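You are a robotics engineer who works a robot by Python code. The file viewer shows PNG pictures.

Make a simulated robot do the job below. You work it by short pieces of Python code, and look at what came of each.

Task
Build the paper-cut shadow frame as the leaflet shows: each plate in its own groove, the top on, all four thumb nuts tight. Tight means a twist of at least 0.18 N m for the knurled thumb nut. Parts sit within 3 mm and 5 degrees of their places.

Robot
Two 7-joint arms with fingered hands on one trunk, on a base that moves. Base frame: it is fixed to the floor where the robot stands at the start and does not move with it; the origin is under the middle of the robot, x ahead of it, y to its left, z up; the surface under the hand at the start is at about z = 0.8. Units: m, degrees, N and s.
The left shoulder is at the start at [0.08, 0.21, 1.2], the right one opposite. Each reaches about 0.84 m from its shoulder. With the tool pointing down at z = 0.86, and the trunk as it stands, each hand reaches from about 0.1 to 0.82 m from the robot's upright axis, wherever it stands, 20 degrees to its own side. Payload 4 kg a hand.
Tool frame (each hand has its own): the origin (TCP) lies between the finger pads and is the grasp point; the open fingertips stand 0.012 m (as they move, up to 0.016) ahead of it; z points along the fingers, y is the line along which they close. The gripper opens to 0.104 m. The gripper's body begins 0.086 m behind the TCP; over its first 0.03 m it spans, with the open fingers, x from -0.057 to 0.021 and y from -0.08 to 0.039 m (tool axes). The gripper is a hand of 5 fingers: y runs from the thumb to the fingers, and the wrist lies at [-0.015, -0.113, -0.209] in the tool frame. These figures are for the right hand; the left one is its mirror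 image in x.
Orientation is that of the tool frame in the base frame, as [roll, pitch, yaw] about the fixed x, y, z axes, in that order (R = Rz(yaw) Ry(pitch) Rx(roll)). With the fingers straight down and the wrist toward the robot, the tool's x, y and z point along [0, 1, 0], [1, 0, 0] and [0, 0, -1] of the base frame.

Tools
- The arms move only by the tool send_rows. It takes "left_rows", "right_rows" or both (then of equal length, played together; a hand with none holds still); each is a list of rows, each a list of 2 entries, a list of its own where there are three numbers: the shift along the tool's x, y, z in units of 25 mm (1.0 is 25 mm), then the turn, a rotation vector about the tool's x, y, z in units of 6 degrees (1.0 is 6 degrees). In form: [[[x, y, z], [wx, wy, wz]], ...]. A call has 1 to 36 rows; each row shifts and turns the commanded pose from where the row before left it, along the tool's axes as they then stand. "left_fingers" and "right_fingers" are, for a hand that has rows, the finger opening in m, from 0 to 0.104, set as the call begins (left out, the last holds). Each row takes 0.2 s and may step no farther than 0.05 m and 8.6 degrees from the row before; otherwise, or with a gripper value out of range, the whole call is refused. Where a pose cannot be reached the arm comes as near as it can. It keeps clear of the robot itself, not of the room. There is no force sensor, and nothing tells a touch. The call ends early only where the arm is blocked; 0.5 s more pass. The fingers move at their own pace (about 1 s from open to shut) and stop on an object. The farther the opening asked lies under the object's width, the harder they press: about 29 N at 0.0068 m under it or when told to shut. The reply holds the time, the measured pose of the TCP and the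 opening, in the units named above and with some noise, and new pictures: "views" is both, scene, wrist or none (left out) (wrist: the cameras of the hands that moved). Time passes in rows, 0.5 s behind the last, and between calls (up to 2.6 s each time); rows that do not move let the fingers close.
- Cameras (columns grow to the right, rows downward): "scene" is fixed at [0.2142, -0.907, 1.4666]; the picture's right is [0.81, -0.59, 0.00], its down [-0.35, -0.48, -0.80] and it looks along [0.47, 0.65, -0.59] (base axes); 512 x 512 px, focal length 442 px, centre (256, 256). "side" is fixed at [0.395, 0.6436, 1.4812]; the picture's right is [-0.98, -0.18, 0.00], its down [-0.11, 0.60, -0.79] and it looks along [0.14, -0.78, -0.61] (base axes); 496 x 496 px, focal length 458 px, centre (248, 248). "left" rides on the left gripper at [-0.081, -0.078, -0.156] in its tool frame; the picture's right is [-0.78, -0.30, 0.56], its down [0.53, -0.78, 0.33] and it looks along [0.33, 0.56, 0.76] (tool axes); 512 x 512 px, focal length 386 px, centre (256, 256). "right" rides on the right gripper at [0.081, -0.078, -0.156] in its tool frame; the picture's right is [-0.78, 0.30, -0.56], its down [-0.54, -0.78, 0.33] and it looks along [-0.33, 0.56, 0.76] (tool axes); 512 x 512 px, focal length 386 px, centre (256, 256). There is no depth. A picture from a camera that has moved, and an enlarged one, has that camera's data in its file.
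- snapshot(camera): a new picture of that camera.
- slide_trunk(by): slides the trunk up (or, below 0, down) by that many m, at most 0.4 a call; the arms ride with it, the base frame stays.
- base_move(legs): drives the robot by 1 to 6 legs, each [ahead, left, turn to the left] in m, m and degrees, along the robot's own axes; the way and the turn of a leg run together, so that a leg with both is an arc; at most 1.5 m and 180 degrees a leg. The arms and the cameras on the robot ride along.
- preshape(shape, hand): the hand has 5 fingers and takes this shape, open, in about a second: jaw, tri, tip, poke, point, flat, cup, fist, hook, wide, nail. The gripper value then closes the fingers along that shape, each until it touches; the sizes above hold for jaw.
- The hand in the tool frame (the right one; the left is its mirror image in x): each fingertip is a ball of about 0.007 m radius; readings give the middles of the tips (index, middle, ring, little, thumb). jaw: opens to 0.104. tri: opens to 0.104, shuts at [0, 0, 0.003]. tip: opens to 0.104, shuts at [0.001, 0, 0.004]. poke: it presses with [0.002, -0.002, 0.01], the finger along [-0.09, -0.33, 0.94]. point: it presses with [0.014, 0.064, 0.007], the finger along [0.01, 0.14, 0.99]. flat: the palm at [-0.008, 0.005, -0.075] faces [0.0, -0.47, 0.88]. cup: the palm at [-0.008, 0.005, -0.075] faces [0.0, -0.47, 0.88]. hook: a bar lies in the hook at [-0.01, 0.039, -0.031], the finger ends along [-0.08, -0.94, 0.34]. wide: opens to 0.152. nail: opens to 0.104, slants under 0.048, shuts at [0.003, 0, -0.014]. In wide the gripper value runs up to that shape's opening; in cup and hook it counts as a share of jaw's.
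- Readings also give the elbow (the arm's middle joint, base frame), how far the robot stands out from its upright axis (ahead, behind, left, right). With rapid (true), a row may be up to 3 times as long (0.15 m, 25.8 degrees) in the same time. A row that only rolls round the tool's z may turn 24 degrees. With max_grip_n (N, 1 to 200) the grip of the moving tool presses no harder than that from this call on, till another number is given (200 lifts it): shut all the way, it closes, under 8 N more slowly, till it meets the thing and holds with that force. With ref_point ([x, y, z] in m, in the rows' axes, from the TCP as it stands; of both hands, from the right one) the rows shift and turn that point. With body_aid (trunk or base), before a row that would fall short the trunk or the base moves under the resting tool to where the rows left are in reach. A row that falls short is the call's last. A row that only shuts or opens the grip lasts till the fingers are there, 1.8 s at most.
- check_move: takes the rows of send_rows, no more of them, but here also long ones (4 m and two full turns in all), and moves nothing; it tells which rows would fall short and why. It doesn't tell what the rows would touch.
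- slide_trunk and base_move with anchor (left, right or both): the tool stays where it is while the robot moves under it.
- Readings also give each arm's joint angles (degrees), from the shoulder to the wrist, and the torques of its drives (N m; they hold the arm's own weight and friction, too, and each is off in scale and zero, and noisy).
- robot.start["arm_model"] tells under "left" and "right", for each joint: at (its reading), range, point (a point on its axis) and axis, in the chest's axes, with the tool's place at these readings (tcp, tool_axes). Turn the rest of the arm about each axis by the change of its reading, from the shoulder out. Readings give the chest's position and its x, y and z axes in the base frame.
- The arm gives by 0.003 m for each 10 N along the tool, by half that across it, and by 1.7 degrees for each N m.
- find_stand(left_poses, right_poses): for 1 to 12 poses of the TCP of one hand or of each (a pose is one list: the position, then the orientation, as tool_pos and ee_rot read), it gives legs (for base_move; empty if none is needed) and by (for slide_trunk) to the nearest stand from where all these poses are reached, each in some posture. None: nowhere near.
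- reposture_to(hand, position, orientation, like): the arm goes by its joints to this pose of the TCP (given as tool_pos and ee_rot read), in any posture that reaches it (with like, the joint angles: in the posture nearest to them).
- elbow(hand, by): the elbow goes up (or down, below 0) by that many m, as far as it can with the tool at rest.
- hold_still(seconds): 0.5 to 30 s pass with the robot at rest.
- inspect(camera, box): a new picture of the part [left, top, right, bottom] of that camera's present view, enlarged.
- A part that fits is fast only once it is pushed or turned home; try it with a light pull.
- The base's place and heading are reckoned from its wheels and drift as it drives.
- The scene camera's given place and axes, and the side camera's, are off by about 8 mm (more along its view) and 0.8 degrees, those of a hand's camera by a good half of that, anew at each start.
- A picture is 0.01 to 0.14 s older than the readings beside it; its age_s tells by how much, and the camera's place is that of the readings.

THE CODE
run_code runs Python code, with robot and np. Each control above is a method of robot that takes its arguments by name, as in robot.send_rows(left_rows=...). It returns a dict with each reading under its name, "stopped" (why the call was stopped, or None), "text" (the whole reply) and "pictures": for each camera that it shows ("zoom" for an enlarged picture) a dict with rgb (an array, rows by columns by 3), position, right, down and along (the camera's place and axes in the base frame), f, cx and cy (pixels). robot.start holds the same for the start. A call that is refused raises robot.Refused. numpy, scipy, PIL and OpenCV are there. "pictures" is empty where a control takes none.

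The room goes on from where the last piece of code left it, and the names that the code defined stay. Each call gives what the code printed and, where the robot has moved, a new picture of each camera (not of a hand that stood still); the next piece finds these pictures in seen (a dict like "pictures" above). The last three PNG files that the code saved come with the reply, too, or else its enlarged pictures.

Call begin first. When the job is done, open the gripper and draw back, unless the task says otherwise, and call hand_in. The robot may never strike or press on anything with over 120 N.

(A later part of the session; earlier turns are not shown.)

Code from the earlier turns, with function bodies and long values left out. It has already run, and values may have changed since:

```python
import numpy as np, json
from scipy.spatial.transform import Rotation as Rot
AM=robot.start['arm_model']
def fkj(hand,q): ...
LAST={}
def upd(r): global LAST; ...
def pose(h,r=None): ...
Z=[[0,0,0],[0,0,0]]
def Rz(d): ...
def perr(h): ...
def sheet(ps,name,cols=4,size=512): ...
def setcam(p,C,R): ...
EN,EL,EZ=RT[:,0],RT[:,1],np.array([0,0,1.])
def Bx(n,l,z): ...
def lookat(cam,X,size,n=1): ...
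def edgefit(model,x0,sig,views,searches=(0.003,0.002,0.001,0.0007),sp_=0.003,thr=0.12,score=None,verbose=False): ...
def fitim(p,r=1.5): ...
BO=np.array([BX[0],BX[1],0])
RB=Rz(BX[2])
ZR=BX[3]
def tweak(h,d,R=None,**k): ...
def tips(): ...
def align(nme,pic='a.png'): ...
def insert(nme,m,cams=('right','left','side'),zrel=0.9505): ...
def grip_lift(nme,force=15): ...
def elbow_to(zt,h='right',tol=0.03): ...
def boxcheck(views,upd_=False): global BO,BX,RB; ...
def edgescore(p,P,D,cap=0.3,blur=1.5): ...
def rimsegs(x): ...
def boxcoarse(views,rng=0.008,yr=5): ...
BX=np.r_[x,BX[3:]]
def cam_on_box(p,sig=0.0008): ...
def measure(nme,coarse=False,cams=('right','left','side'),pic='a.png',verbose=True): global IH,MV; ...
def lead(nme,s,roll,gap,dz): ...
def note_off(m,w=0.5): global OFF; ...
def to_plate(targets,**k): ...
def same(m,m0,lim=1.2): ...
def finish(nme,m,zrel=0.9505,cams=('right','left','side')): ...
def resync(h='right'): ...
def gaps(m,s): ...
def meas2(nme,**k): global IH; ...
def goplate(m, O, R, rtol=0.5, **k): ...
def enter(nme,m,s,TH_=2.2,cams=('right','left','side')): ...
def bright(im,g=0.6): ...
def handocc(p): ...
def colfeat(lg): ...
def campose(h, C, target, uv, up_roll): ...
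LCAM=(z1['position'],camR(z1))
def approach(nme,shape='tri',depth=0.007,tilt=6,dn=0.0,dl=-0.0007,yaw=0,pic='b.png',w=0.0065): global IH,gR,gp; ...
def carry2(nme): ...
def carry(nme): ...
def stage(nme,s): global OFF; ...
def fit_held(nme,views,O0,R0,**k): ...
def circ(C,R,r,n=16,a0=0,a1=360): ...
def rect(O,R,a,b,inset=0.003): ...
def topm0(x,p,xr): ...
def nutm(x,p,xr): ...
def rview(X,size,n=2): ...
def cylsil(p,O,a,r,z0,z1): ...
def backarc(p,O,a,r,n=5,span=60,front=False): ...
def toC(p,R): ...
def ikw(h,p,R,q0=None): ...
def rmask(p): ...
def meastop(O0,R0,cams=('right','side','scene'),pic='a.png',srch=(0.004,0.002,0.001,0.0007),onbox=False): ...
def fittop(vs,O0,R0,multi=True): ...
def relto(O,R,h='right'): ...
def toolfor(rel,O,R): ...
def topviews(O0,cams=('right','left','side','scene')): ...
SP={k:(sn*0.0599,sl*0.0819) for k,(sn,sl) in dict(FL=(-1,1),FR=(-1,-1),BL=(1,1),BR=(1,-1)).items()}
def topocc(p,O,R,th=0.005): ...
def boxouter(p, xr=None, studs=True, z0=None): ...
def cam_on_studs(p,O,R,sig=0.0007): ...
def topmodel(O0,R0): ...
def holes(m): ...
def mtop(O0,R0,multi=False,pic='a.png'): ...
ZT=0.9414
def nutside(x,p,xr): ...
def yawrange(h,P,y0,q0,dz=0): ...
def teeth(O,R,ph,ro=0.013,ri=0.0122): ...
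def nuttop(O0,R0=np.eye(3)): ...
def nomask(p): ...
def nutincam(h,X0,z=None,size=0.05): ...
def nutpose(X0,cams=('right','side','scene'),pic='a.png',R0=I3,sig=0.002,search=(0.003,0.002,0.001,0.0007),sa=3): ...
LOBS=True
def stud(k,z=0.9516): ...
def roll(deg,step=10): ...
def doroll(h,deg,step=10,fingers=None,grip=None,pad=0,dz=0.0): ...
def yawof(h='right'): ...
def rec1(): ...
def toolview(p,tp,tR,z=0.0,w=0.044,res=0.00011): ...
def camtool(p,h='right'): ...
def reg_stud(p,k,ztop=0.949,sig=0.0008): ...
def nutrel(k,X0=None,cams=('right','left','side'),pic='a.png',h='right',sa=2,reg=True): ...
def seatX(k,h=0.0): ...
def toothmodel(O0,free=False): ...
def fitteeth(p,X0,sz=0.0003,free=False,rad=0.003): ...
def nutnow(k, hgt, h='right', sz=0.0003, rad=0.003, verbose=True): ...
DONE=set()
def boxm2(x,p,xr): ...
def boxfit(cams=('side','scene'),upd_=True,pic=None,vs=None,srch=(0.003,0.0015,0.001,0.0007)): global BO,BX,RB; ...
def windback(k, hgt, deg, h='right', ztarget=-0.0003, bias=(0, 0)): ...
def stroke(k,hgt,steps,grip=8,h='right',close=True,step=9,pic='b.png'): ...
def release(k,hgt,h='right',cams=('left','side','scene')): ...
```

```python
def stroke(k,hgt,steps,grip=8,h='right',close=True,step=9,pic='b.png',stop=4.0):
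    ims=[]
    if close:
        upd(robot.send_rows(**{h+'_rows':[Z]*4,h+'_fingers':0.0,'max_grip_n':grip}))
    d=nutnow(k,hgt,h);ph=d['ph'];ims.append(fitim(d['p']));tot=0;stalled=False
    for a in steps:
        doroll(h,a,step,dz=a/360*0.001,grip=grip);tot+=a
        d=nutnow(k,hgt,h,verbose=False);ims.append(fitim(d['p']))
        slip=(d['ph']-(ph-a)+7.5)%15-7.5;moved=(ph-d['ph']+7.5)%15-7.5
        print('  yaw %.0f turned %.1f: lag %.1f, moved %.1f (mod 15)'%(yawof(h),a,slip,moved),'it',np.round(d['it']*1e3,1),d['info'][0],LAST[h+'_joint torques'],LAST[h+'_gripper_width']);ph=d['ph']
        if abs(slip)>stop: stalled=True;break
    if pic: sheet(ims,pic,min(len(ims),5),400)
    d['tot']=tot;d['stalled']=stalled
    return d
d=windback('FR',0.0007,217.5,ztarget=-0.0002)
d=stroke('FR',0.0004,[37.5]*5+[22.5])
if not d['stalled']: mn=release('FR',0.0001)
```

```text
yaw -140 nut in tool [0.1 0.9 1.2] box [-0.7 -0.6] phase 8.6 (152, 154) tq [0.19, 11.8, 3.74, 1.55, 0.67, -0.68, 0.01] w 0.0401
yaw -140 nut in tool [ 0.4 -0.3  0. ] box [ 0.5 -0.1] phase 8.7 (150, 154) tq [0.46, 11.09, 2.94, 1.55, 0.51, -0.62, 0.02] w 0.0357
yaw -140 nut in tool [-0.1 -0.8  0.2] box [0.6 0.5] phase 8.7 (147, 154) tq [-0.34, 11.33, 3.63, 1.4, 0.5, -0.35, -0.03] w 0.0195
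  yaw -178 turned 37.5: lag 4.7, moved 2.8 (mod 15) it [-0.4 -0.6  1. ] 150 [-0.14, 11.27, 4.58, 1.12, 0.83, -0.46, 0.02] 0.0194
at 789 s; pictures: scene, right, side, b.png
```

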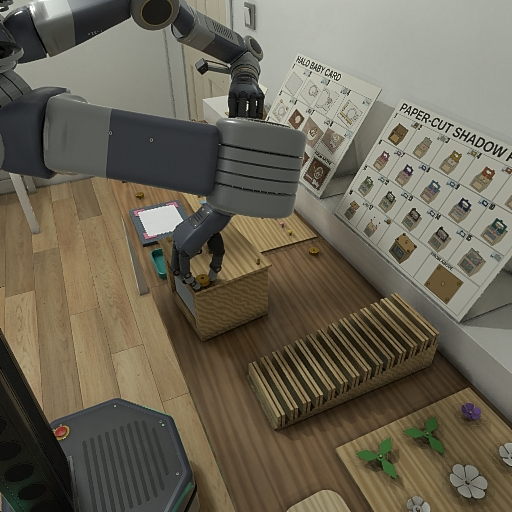

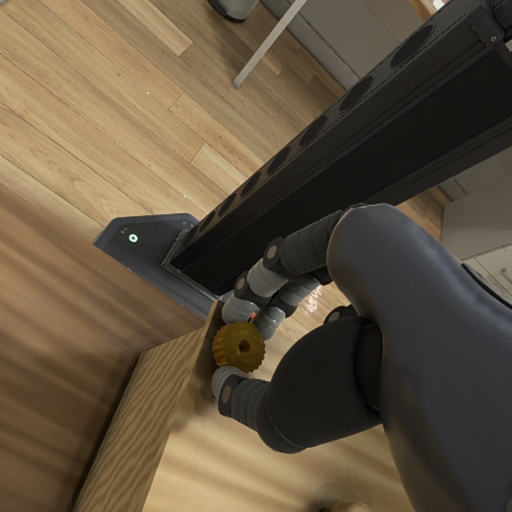

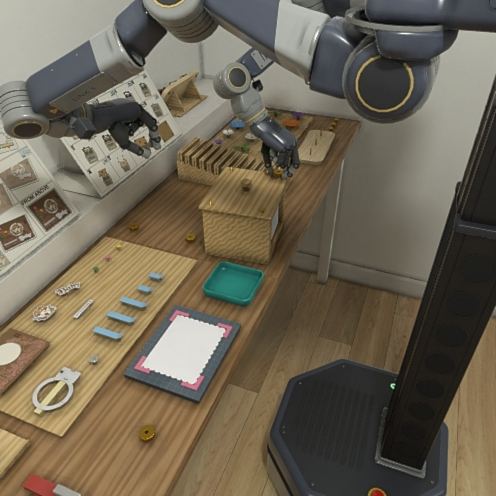

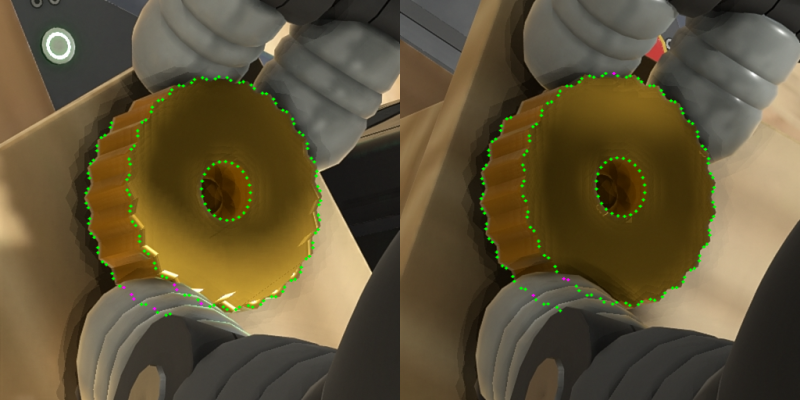

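```python
d=stroke('FR',0.0004,[37.5]*4+[22.5],close=False)
if not d['stalled']: mn=release('FR',0.0001)
```

```text
yaw -178 nut in tool [-0.4 -0.6  1. ] box [0.6 0.3] phase 5.9 (149, 154) tq [-0.14, 11.27, 4.58, 1.12, 0.83, -0.46, 0.02] w 0.0194
  yaw 145 turned 37.5: lag 1.5, moved 6.0 (mod 15) it [-1.  -0.4  0.7] 141 [0.46, 11.17, 3.6, 1.54, 0.59, -0.53, 0.03] 0.0187
  yaw 107 turned 37.5: lag 0.2, moved 7.3 (mod 15) it [-0.9  0.1  1.3] 148 [0.98, 10.96, 3.89, 2.39, 0.55, -0.06, 0.01] 0.019
  yaw 70 turned 37.5: lag 1.0, moved 6.5 (mod 15) it [-0.4  0.3  0.8] 135 [0.63, 9.54, 2.56, 2.53, 0.02, 0.29, 0.03] 0.0208
  yaw 32 turned 37.5: lag 1.2, moved 6.3 (mod 15) it [-0.9  0.1  1.1] 132 [-0.11, 6.97, 2.27, 4.74, 0.09, 0.2, -0.04] 0.0202
  yaw 10 turned 22.5: lag 0.7, moved 6.8 (mod 15) it [-0.3  0.   0.9] 132 [0.34, 4.7, 1.42, 6.07, -0.49, 0.0, -0.01] 0.0199
yaw 10 nut in tool [-0.   1.3  1.4] box [1.3 0.1] phase 3.0 (146, 154) tq [-0.01, 4.57, 1.68, 5.43, -0.55, 0.57, 0.01] w 0.0414
yaw 10 nut-seat [-0.2  0.1  0.1] n [-0.1  0.1] inhand [-0.   0.6  1.1] [79, 62, 87] tcp [-0.9  0.   1.2] tq [-0.55, 0.57, 0.01] w 0.0414
at 798 s; pictures: scene, right, side, b.png, a.png
```

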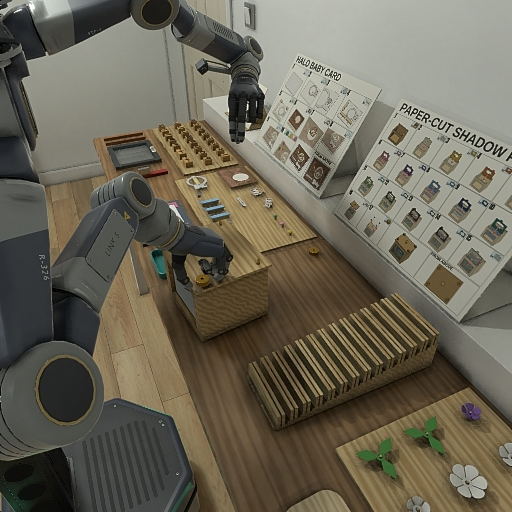

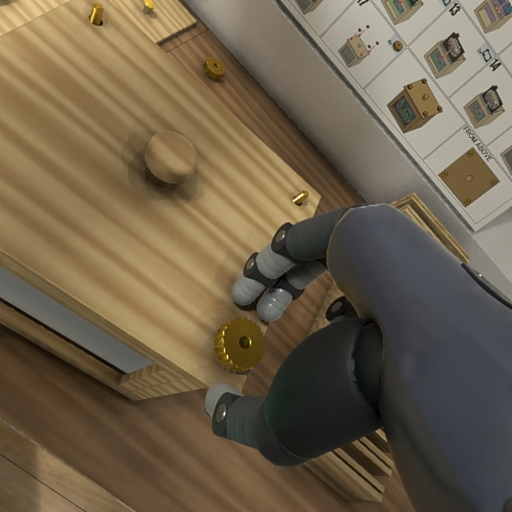

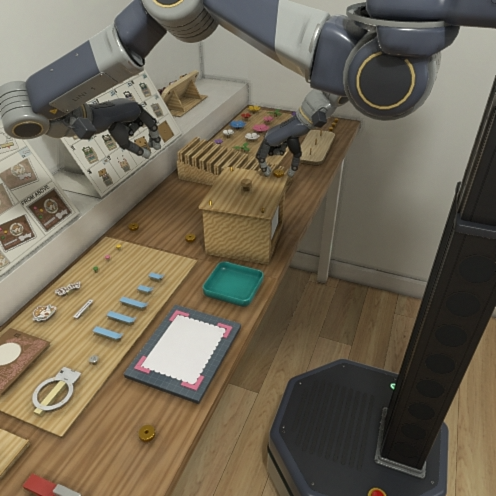

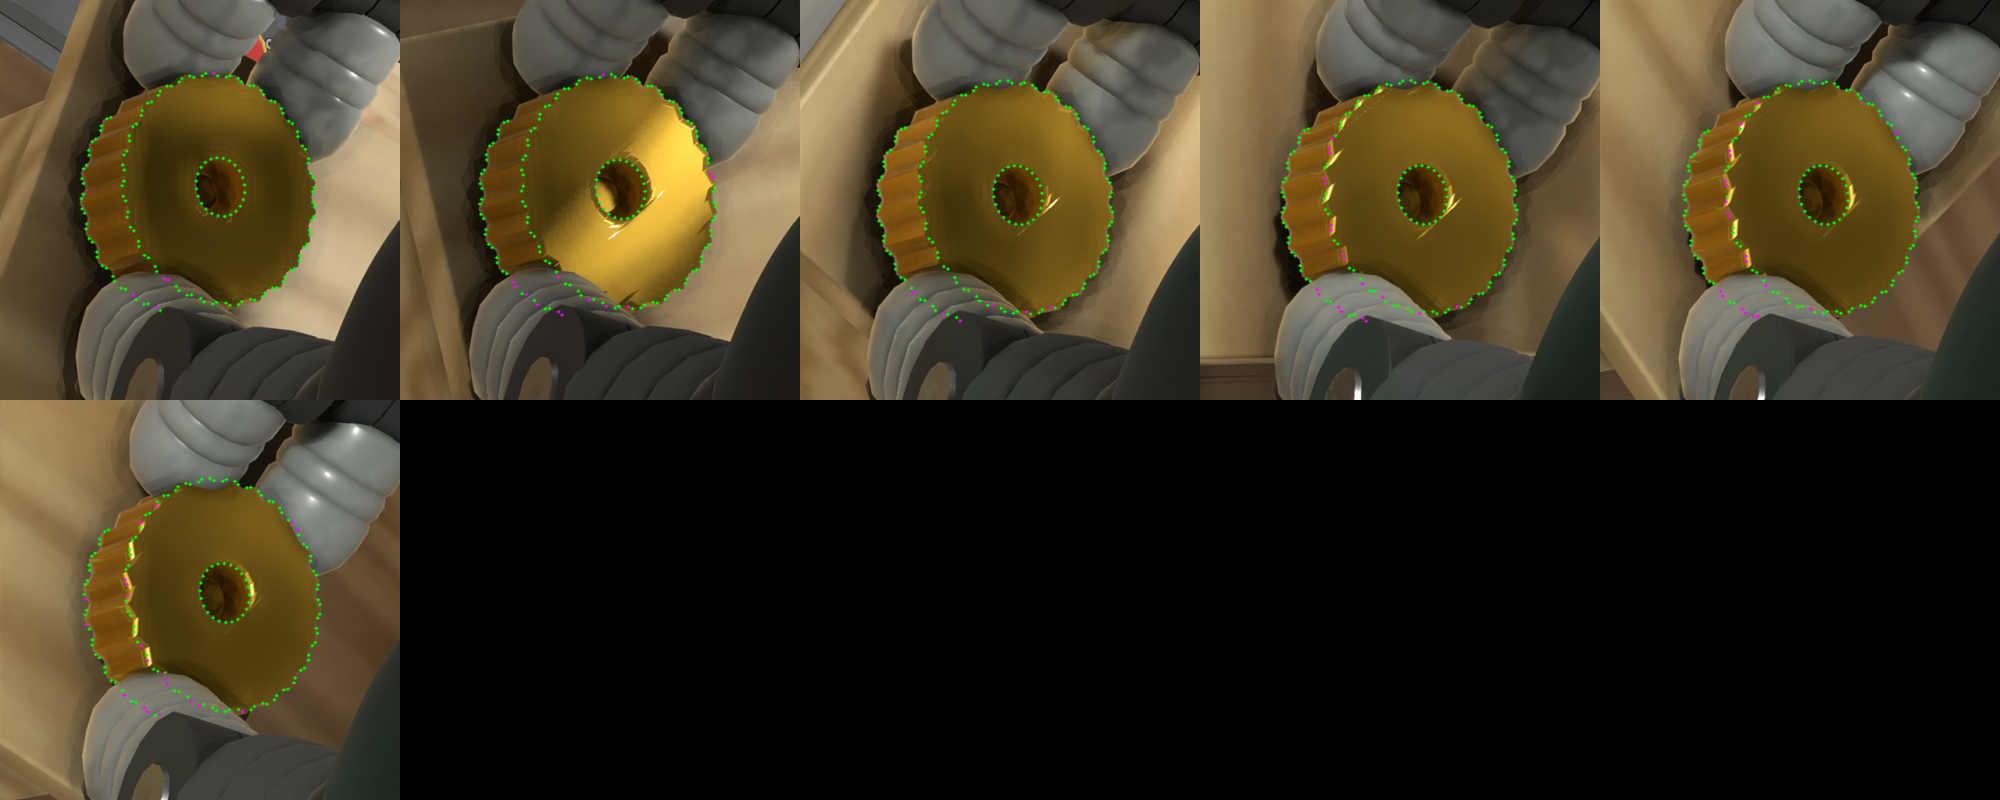

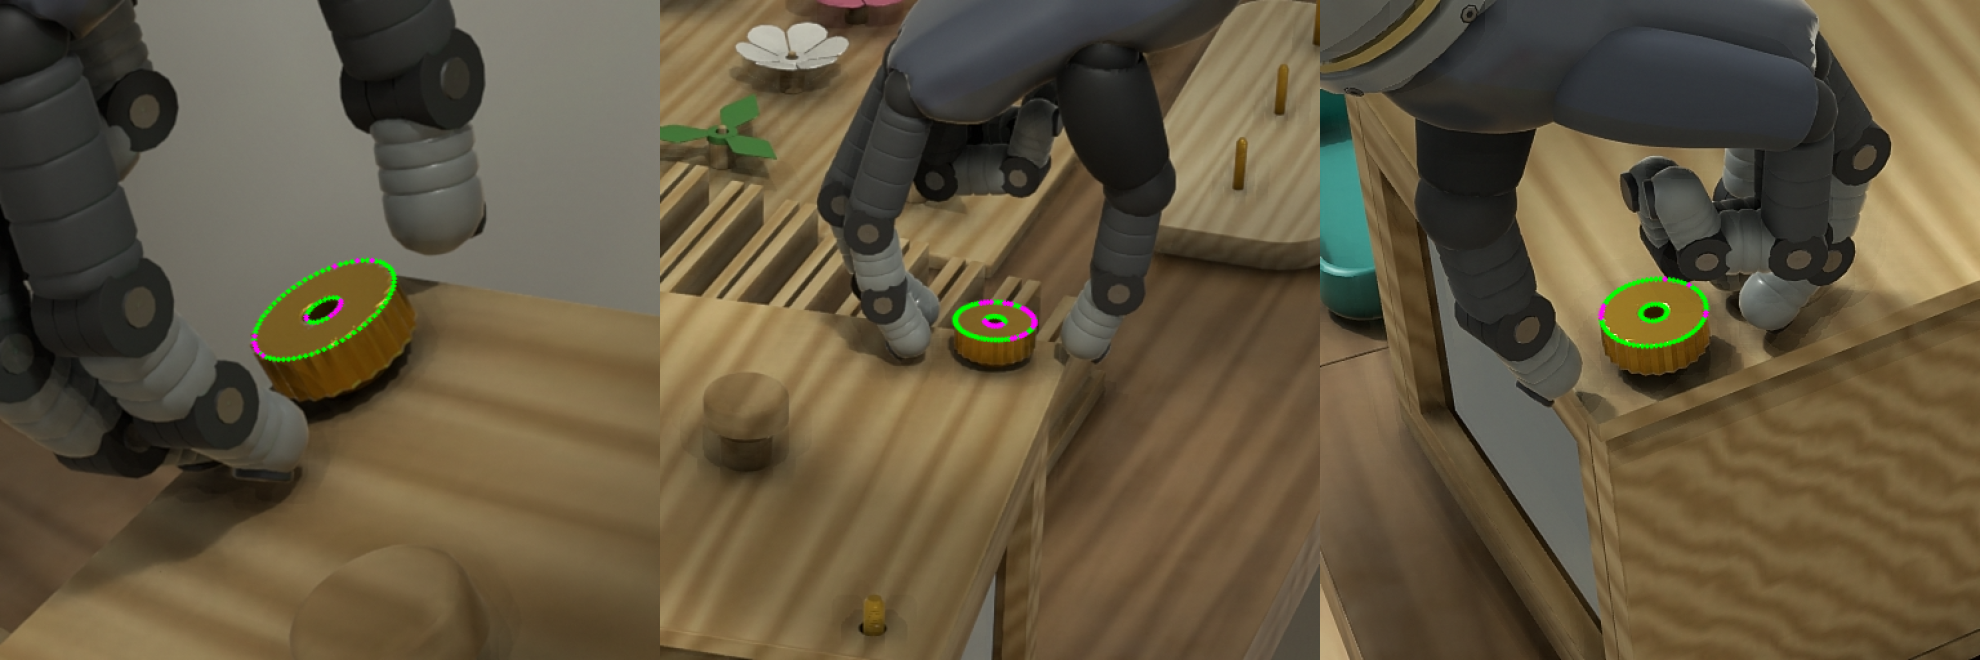

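```python
d=windback('FR',0.0001,210,ztarget=0.0002)
d=stroke('FR',-0.0002,[22.5]+[37.5]*3+[22.5]*4,stop=5)
if not d['stalled']: mn=release('FR',-0.0005)
```

```text
yaw -140 nut in tool [-0.2 -0.   2.5] box [-0.1  0.2] phase 3.0 (147, 152) tq [-0.3, 11.23, 3.43, 1.02, 0.58, -0.69, 0.09] w 0.0414
yaw -140 nut in tool [0.6 0.1 0.7] box [ 0.3 -0.6] phase 3.1 (149, 152) tq [-0.26, 10.78, 3.15, 0.96, 0.5, -0.65, -0.04] w 0.0371
yaw -140 nut in tool [0.6 0.2 0.8] box [ 0.1 -0.6] phase 3.1 (145, 152) tq [0.05, 11.35, 3.34, 0.99, 0.42, -0.64, -0.01] w 0.019
  yaw -163 turned 22.5: lag 3.9, moved 3.6 (mod 15) it [ 0.4 -0.1  0.8] 147 [0.41, 11.23, 3.15, 1.68, 0.78, -0.99, 0.03] 0.0183
  yaw 159 turned 37.5: lag -1.8, moved -5.7 (mod 15) it [0.1 0.1 0.8] 127 [0.86, 10.64, 3.46, 2.11, 0.94, -0.99, 0.22] 0.0194
  yaw 122 turned 37.5: lag -0.9, moved -6.6 (mod 15) it [0.  0.4 1.2] 145 [-0.14, 9.52, 3.26, 2.67, 0.99, -0.66, 0.14] 0.0195
  yaw 85 turned 37.5: lag 1.8, moved 5.7 (mod 15) it [0.  0.9 1. ] 138 [0.07, 8.48, 2.75, 3.1, 0.64, 0.08, 0.07] 0.019
  yaw 62 turned 22.5: lag 0.2, moved 7.3 (mod 15) it [0.3 0.8 0.5] 136 [-0.55, 8.06, 2.27, 3.82, 0.4, 0.52, 0.1] 0.0189
  yaw 40 turned 22.5: lag -0.1, moved -7.4 (mod 15) it [0.5 0.8 0.7] 133 [-0.16, 6.23, 1.88, 5.76, 0.24, 0.69, 0.1] 0.0188
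  yaw 17 turned 22.5: lag -0.7, moved -6.8 (mod 15) it [1.  0.4 0.5] 134 [-0.13, 5.13, 1.71, 5.51, -0.19, 0.72, 0.03] 0.0185
  yaw -5 turned 22.5: lag 1.3, moved 6.2 (mod 15) it [ 1.3 -0.1  0.4] 142 [-0.84, 2.67, 1.77, 6.17, -0.81, 0.73, 0.09] 0.0183
yaw -5 nut in tool [ 0.6 -0.3  1.2] box [-0.2  0.7] phase 7.3 (143, 154) tq [-0.12, 3.81, 1.22, 5.81, -0.63, 0.44, 0.01] w 0.0392
yaw -5 nut-seat [-1.7  0.9 -0.4] n [-0.1  0.1] inhand [-0.1  0.2  1.1] [80, 60, 79] tcp [-1.9  1.1  0.7] tq [-0.63, 0.44, 0.01] w 0.0392
at 815 s; pictures: scene, right, side, b.png, a.png
```

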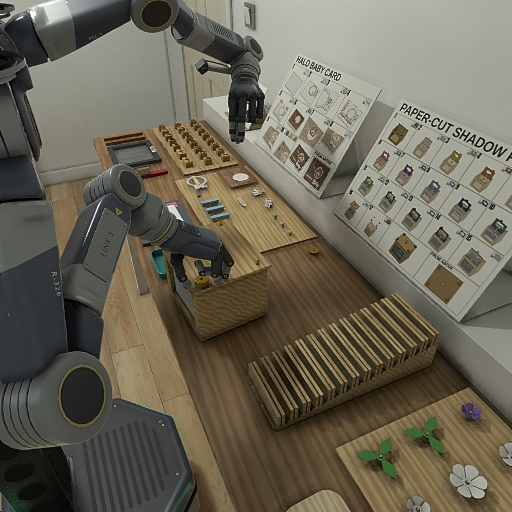

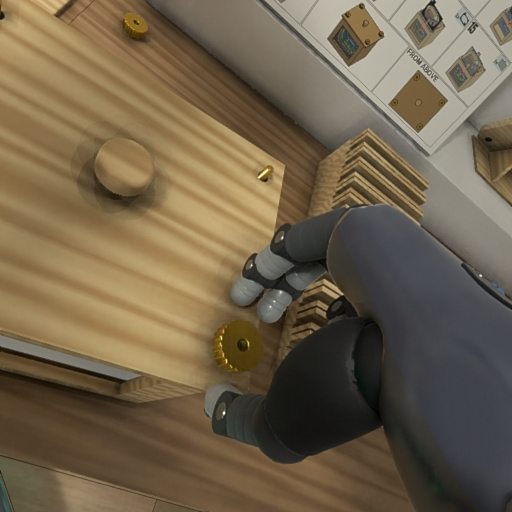

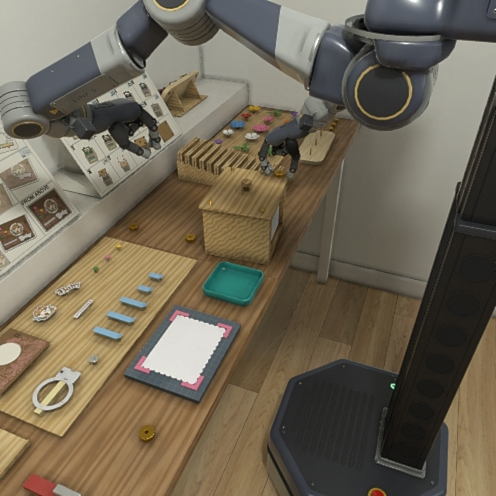

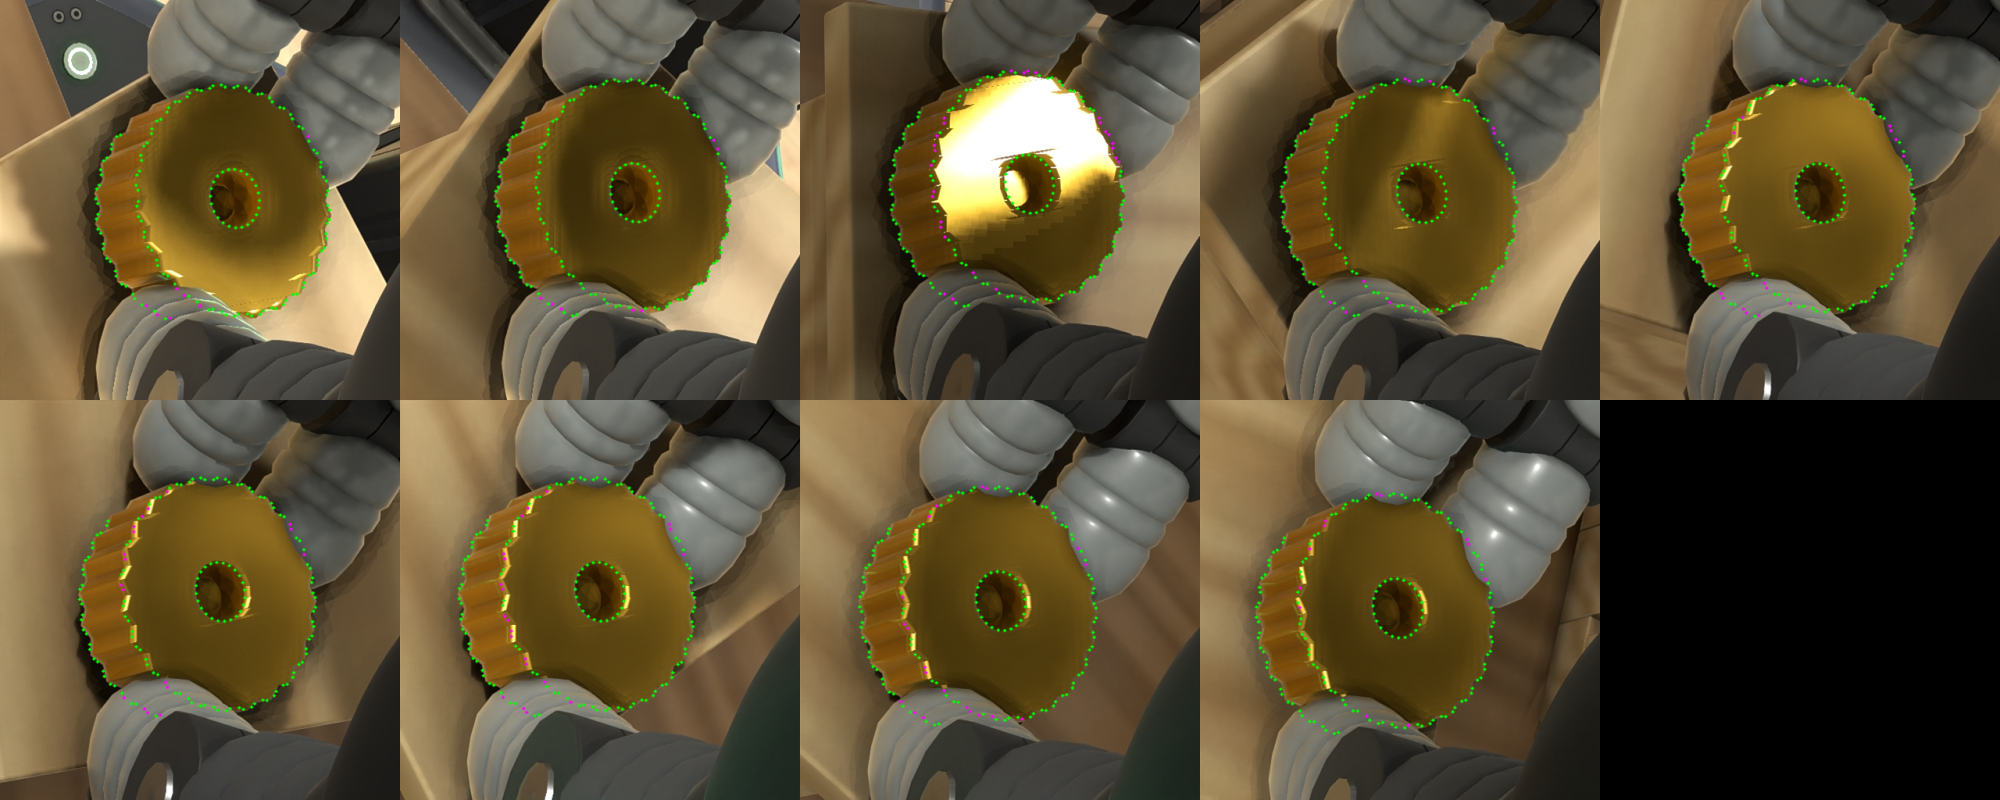

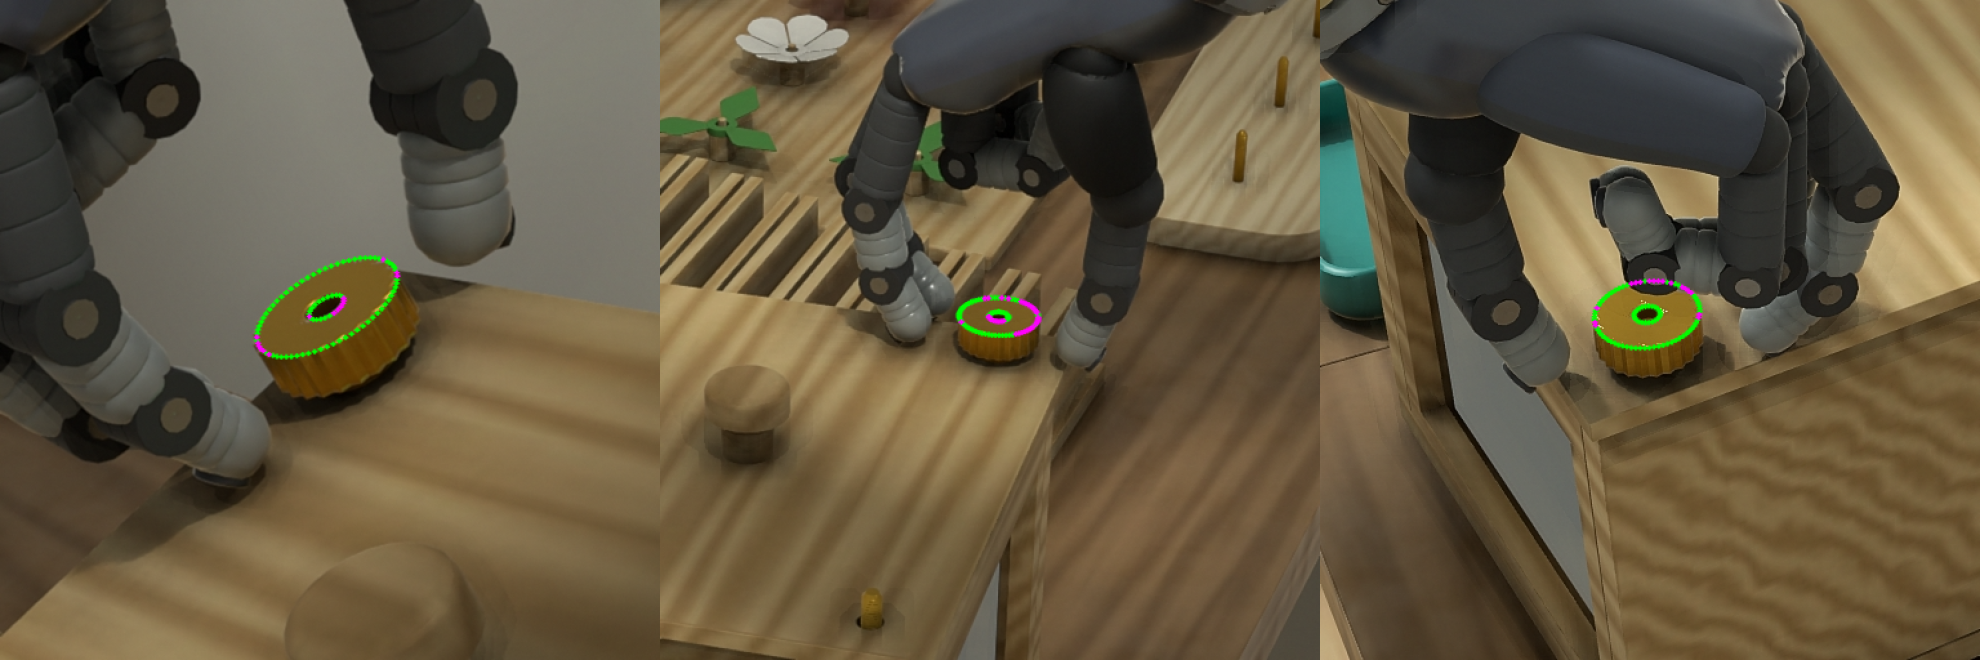

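```python
boxfit(('side','scene'))
r=robot.snapshot(camera='side');print([k for k in r.keys()])
def tq(h='right',n=8):
    A=[]
    for i in range(n):
        r=upd(robot.hold_still(seconds=0.5));A.append(r[h+'_joint torques'])
    return np.array(A)
A=tq(n=10);print(A.mean(0).round(3),A.std(0).round(3))
def jac(h='right'):
    pc,Rc,J,P=fkj(h,np.array(LAST[h+'_joint angles']));Ac=np.array(LAST['chest axes']).T
    return np.vstack([Ac@J[:3],Ac@J[3:]])
J=jac();print(np.round(J,3))
sd=np.maximum(A.std(0),0.03)
C=np.linalg.inv((J/sd)@(J/sd).T);print('wrench sd per reading',np.sqrt(np.diag(C)).round(3))
```

```text
box shift [-1.  -0.4] yaw -0.77 [(106, 136), (110, 136)] [0.05 0.12 0.04]
['stopped', 'text', 'taken', 'pictures']
[-0.078  3.548  1.44   5.577 -0.658  0.449  0.005] [0.164 0.098 0.141 0.143 0.027 0.024 0.017]
[[ 0.02  -0.046  0.225 -0.013 -0.152  0.141  0.021]
 [-0.251 -0.345 -0.227  0.2    0.156  0.178  0.031]
 [ 0.    -0.052  0.15   0.32  -0.098  0.063  0.009]
 [-0.    -0.991 -0.08   0.623  0.617  0.553  0.587]
 [-0.001  0.131 -0.603 -0.651  0.75  -0.63  -0.169]
 [-1.     0.    -0.793  0.432  0.24   0.545 -0.792]]
wrench sd per reading [0.887 0.584 0.62  0.131 0.235 0.081]
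at 821 s; pictures: scene, side, 3951_zoom.png, 3952_zoom.png, 3953_zoom.png
```

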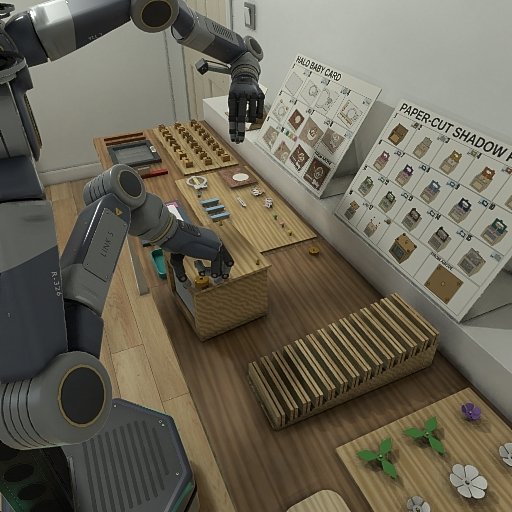

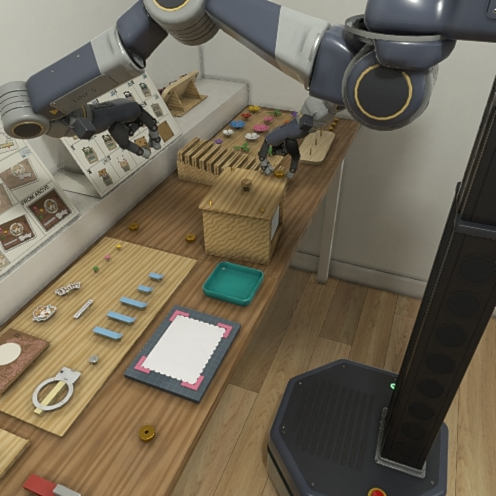

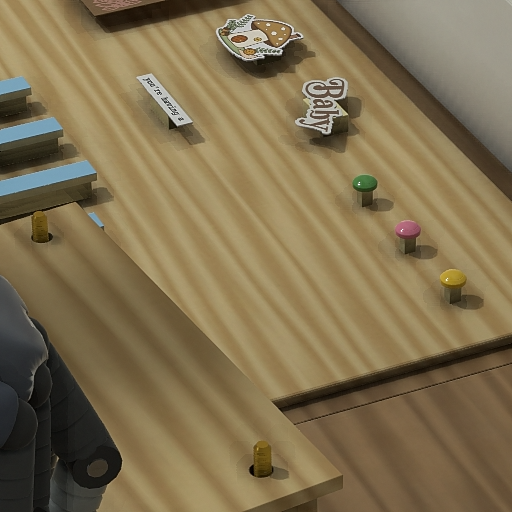

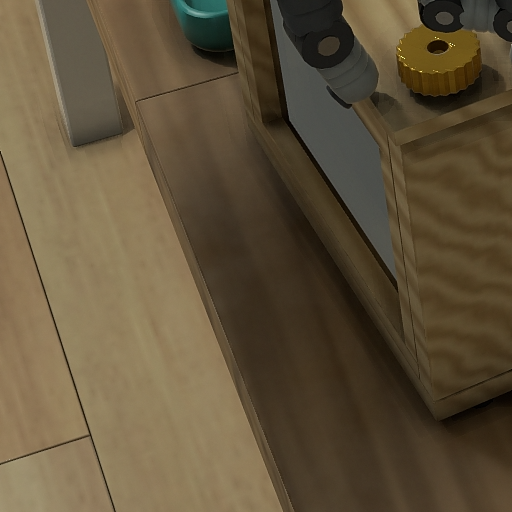

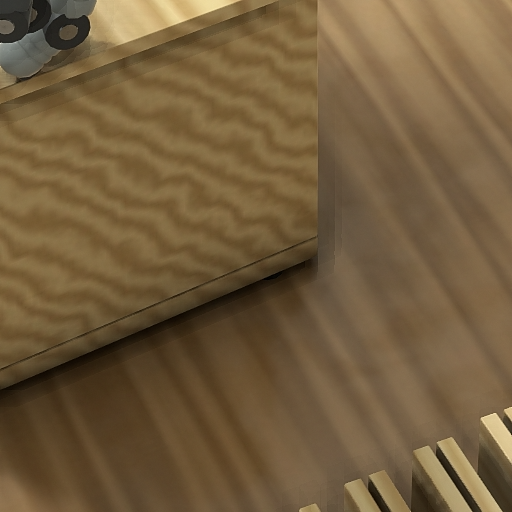

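```python
SDT=np.array([0.25,0.25,0.22,0.2,0.05,0.05,0.03])
def wrench(dt,h='right',prior=True):
    # force and moment that the hand puts on the nut, about the fingertips; returns F (tool axes), M (tool axes; z is clockwise)
    J=jac(h);tR=pose(h)[1];Jt=np.vstack([tR.T@J[:3],tR.T@J[3:]])
    Aw=Jt.T/SDT[:,None];pr=np.diag(1/np.array([8,8,15,0.08,0.08,2.0]))
    H=np.vstack([Aw,pr]) if prior else Aw
    w=np.linalg.lstsq(H,np.r_[dt/SDT,np.zeros(len(H)-7)],rcond=None)[0]
    return w
def gravfeat(h,q):
    # torque of each joint per unit mass at 4 points of each link
    m=AM[h];R=np.eye(3);t=np.zeros(3);ax=[];pt=[];fr=[]
    for i in range(7):
        a=np.array(m['axis'][i]);a=a/np.linalg.norm(a);p=np.array(m['point'][i]);ax.append(R@a);pt.append(R@p+t)
        Ri=Rot.from_rotvec(a*np.radians(q[i]-m['at'][i])).as_matrix();t=R@(p-Ri@p)+t;R=R@Ri;fr.append((R.copy(),t.copy()))
    F=np.zeros((7,28))
    for j in range(7):
        Rj,tj=fr[j];c=pt[j]
        for i in range(j+1):
            F[i,4*j]=np.cross(ax[i],c-pt[i])[2]*9.81
            for k in range(3): F[i,4*j+1+k]=np.cross(ax[i],Rj[:,k])[2]*9.81*0.1
    return F
GD={'right':[],'left':[]}
def logg(h='right',n=1):
    A=[LAST[h+'_joint torques']]
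    if n>1: A+=list(tq(h,n-1))
    GD[h].append((np.array(LAST[h+'_joint angles']),np.mean(A,0)))
doroll('right',-150,16,fingers=0.040,dz=-0.0015)
for i in range(9):
    doroll('right',15,7.5);logg('right',3)
for q,t in GD['right']: print(np.round(q),np.round(t,2))
```

```text
[  50.   86. -116.  100.  121.  -63.  -96.] [-0.09 10.47  3.93  1.67  0.9  -0.08 -0.02]
[  56.   85. -118.  105.  118.  -53.  -84.] [-0.18  9.7   3.97  1.98  0.8   0.07 -0.04]
[  61.   87. -121.  110.  116.  -42.  -72.] [ 0.07  9.3   3.67  2.26  0.65  0.26 -0.03]
[  63.   91. -126.  115.  109.  -29.  -55.] [-0.05  9.01  3.62  2.18  0.46  0.48 -0.05]
[  59.   98. -135.  120.   85.  -11.  -17.] [0.15 9.36 3.16 2.15 0.14 0.84 0.02]
[  73.   81. -127.  125.   50.  -30.   13.] [-0.04  8.27  3.09  3.61  0.    0.91 -0.02]
[  82.   67. -126.  130.   32.  -45.   27.] [-0.05  6.91  2.77  4.56 -0.18  0.83 -0.02]
[  88.   56. -129.  132.   17.  -59.   40.] [-0.16  5.74  2.2   5.24 -0.33  0.69 -0.01]
[  90.   46. -133.  134.    4.  -72.   51.] [-0.39  4.87  1.76  5.63 -0.46  0.59 -0.04]
at 840 s; pictures: scene, right, side
```

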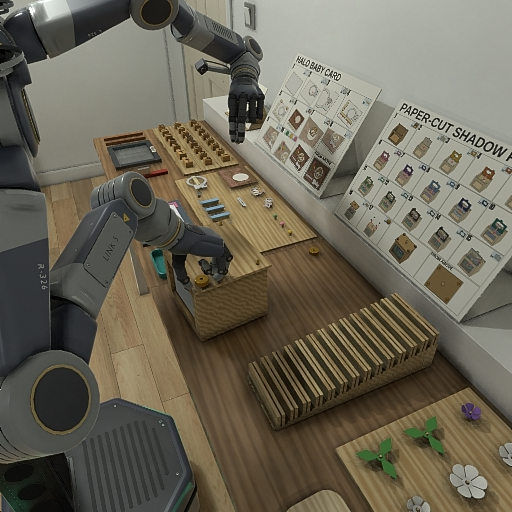

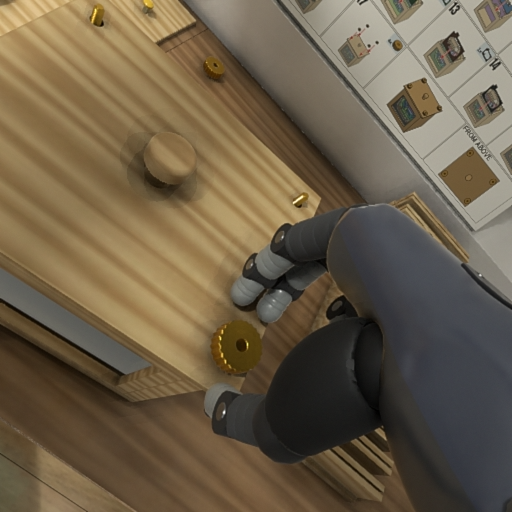

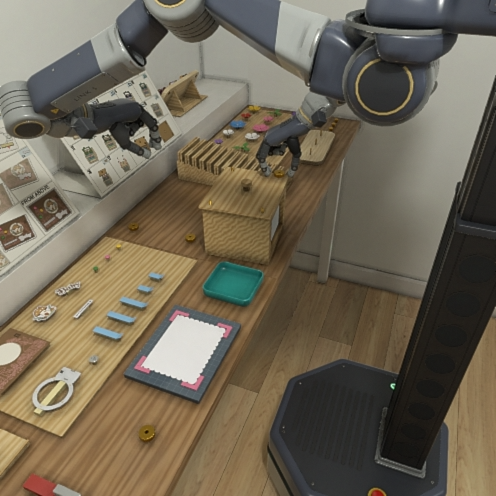

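```python
GM={}
def fitg(h='right'):
    X=[];y=[]
    for q,t in GD[h]:
        X.append(np.c_[gravfeat(h,q),np.eye(7)]/SDT[:,None]);y.append(t/SDT)
    X=np.vstack(X);y=np.concatenate(y);reg=np.diag(np.r_[np.full(28,1/2.0),1/SDT/2])
    th=np.linalg.lstsq(np.vstack([X,reg]),np.r_[y,np.zeros(35)],rcond=None)[0];GM[h]=th
    print('grav resid',((X@th-y).reshape(-1,7)*SDT).std(0).round(3))
def wnow(h='right',n=1):
    A=[LAST[h+'_joint torques']]
    if n>1: A+=list(tq(h,n-1))
    return wrench(np.mean(A,0)-np.c_[gravfeat(h,np.array(LAST[h+'_joint angles'])),np.eye(7)]@GM[h],h)
def fw(w): return 'F %s M %s'%(np.round(w[:3],1),np.round(w[3:],2))
doroll('right',-160,16);logg('right',2);doroll('right',15,7.5);logg('right',3)
fitg()
d=windback('FR',-0.0004,0.01,ztarget=0.0002);print(fw(wnow(n=3)))
def tighten(k,hgt,steps,grip,h='right',close=True,mstop=0.3,n=2,pic='b.png'):
    if close: upd(robot.send_rows(**{h+'_rows':[Z]*5,h+'_fingers':0.0,'max_grip_n':grip}))
    d=nutnow(k,hgt,h,verbose=False);ph=d['ph'];ims=[fitim(d['p'])];print('  start yaw %.0f ph %.1f'%(yawof(h),ph),np.round(d['it']*1e3,1),fw(wnow(h,n)));tot=0;mv_=0
    for a in steps:
        doroll(h,a,min(a,5),grip=grip);tot+=a;w=wnow(h,n)
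        d=nutnow(k,hgt,h,verbose=False);ims.append(fitim(d['p']))
        moved=(ph-d['ph']+(15-a)/2)%15-(15-a)/2;ph=d['ph'];mv_+=moved
        print('  yaw %.0f hand %.1f nut %.1f (+%.1f)'%(yawof(h),tot,mv_,moved),np.round(d['it']*1e3,1),d['info'][0],fw(w),LAST[h+'_gripper_width'])
        if w[5]>mstop: break
    if pic: sheet(ims,pic,min(len(ims),6),330)
    d['w']=w;d['tot']=tot;d['moved']=mv_;return d
d=tighten('FR',-0.0005,[10]*6,8)
```

```text
grav resid [0.149 0.163 0.083 0.085 0.027 0.03  0.021]
yaw 155 nut in tool [0.5 1.3 2. ] box [-1.3  0.2] phase 7.2 (147, 154) tq [0.14, 10.96, 4.26, 1.65, 0.92, -0.33, 0.01] w 0.0391
yaw 155 nut in tool [-1.3  1.1  2.3] box [-0.3  1.7] phase 7.2 (138, 154) tq [-0.1, 10.5, 3.81, 1.42, 0.92, -0.25, 0.01] w 0.0318
F [-0.1  0.2  0.5] M [0.01 0.01 0.03]
  start yaw 155 ph 7.4 [-1.3  1.1  2.5] F [-0.5 -0.4  0.5] M [0.01 0.02 0.01]
  yaw 145 hand 10.0 nut 6.7 (+6.7) [-1.3  1.1  1.7] 140 F [-0.6 -1.1 -1.9] M [ 0.03 -0.01  0.04] 0.0194
  yaw 135 hand 20.0 nut 15.9 (+9.2) [-1.1  1.2  2. ] 144 F [-2.2 -0.1 -1. ] M [ 0.01 -0.01  0.09] 0.0191
  yaw 125 hand 30.0 nut 24.7 (+8.8) [-1.2  1.2  1.7] 139 F [-1.4 -0.8  0.2] M [ 0.04 -0.01  0.08] 0.0187
  yaw 115 hand 40.0 nut 32.2 (+7.4) [-0.1  0.6  0.8] 139 F [-1.   0.3 -0.1] M [-0.01  0.01  0.03] 0.0193
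  yaw 105 hand 50.0 nut 39.3 (+7.2) [-0.2  0.8  1. ] 142 F [-0.5 -0.2 -0.4] M [-0.01 -0.01  0.12] 0.0192
  yaw 95 hand 60.0 nut 48.3 (+9.0) [-0.1  1.2  1.5] 137 F [-0.7 -0.4 -1.4] M [ 0.02 -0.04  0.14] 0.0184
at 858 s; pictures: scene, right, side, b.png
```

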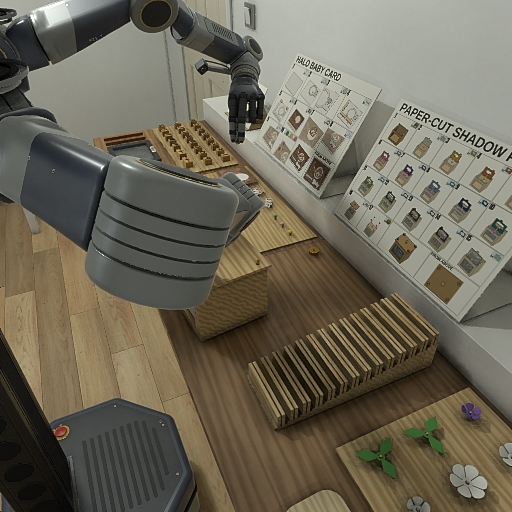

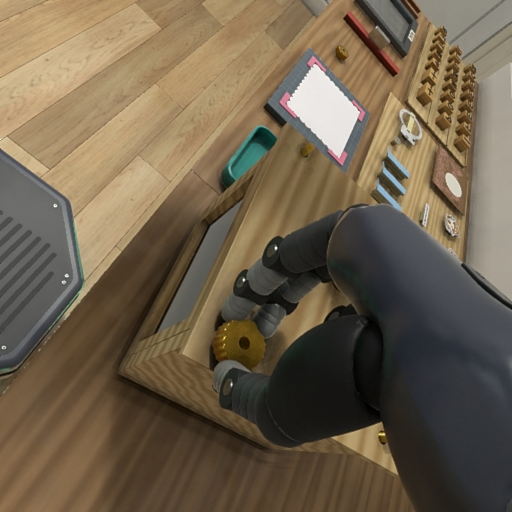

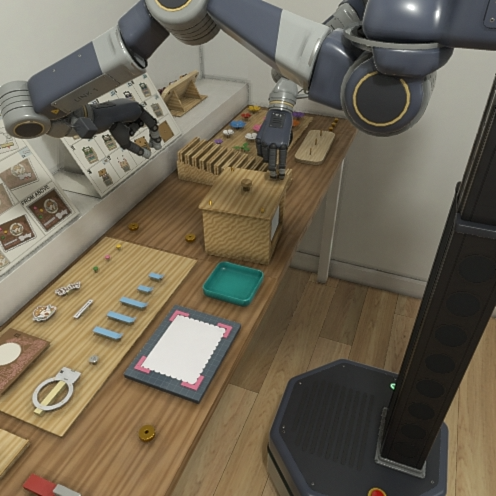

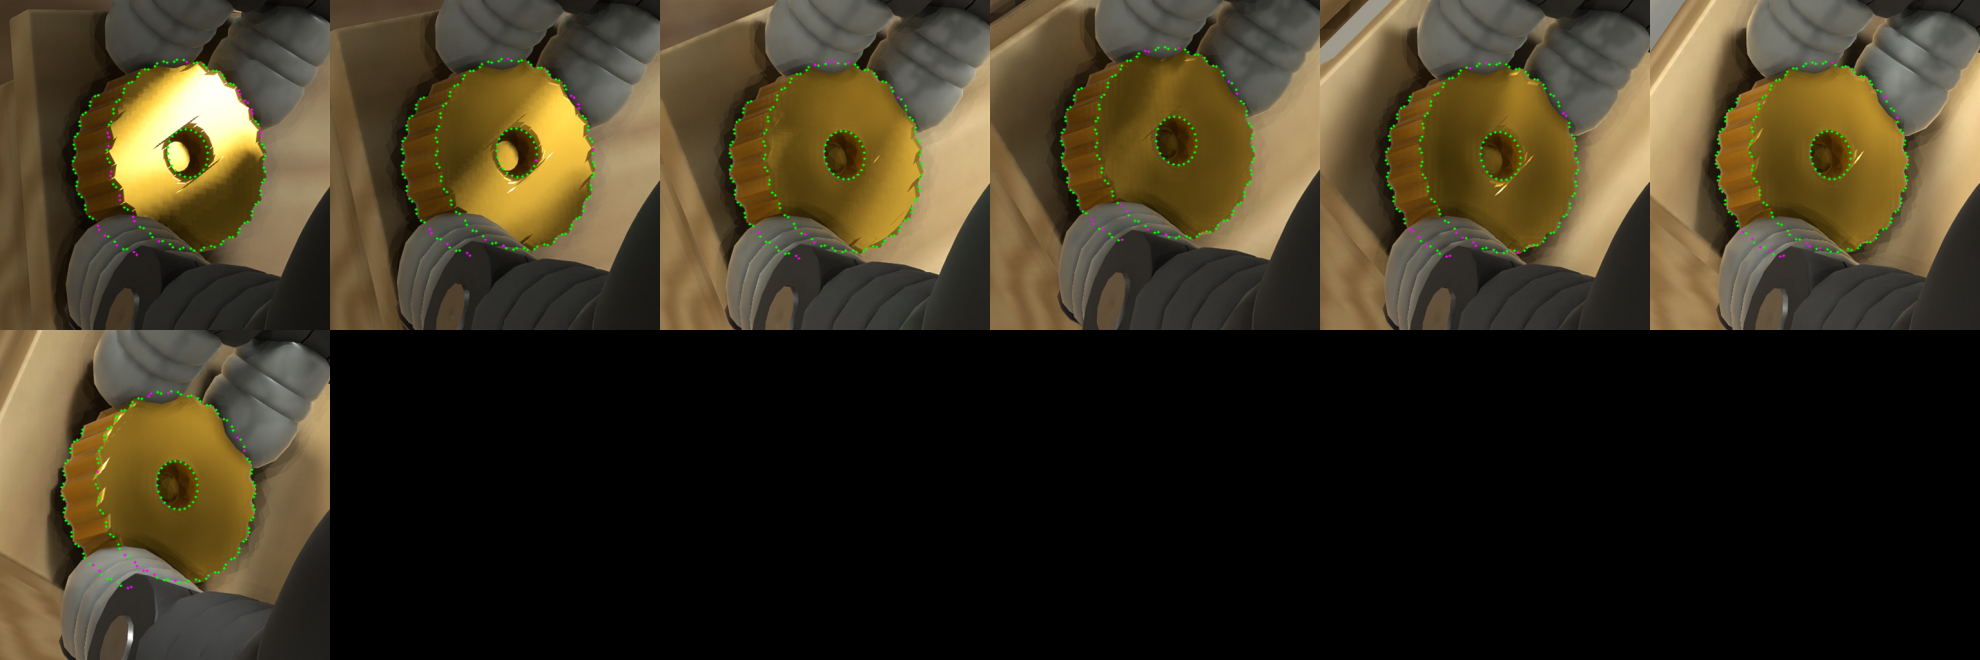

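```python
print(fw(wnow(n=5)))
upd(robot.send_rows(right_rows=[Z]*2,right_fingers=0.040));d=nutnow('FR',-0.0006);print(fw(wnow(n=4)));logg('right',3)
d=windback('FR',-0.0006,70,ztarget=0.0003);print(fw(wnow(n=3)))
for i in range(3):
    d=nutnow('FR',-0.0006,verbose=False);w=wnow(n=2);print(np.round(d['it']*1e3,1),fw(w),perr('right')[0])
    if w[2]>1.5 or d['it'][2]<-0.0003: break
    tweak('right',-EZ*0.0008,step=0.002)
```

```text
F [-0.8 -0.2 -0.7] M [0.01 0.03 0.12]
yaw 95 nut in tool [-0.3  1.6  2.6] box [0.3 1.7] phase 3.3 (150, 154) tq [-0.36, 9.26, 3.7, 2.07, 0.62, 0.37, -0.03] w 0.0395
F [-0.   0.  -0.2] M [ 0.02 -0.02  0.  ]
yaw 165 nut in tool [-0.   0.5  2. ] box [-0.5  0.2] phase 3.2 (149, 154) tq [-0.33, 10.62, 4.17, 0.84, 0.92, -0.4, 0.05] w 0.0396
yaw 165 nut in tool [-0.6 -0.   1.8] box [0.3 0.6] phase 3.2 (146, 154) tq [0.03, 11.07, 4.01, 1.75, 0.84, -0.27, 0.01] w 0.0326
F [-0.2 -0.  -0.1] M [0.05 0.01 0.02]
[-0.8  0.   1.9] F [-0.1  0.   0.3] M [0.02 0.03 0.01] [ 1.4 -0.   4.2]
[-0.7  0.2  1.5] F [-0.1  0.3  0.9] M [ 0.03  0.04 -0.  ] [1.5 0.1 4.5]
[-1.   0.4  0.7] F [0.3 0.3 1.7] M [ 0.04 -0.02  0.02] [ 0.9 -0.   4.1]
at 869 s; pictures: scene, right, side, 4047_zoom.png, 4051_zoom.png, 4055_zoom.png
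```

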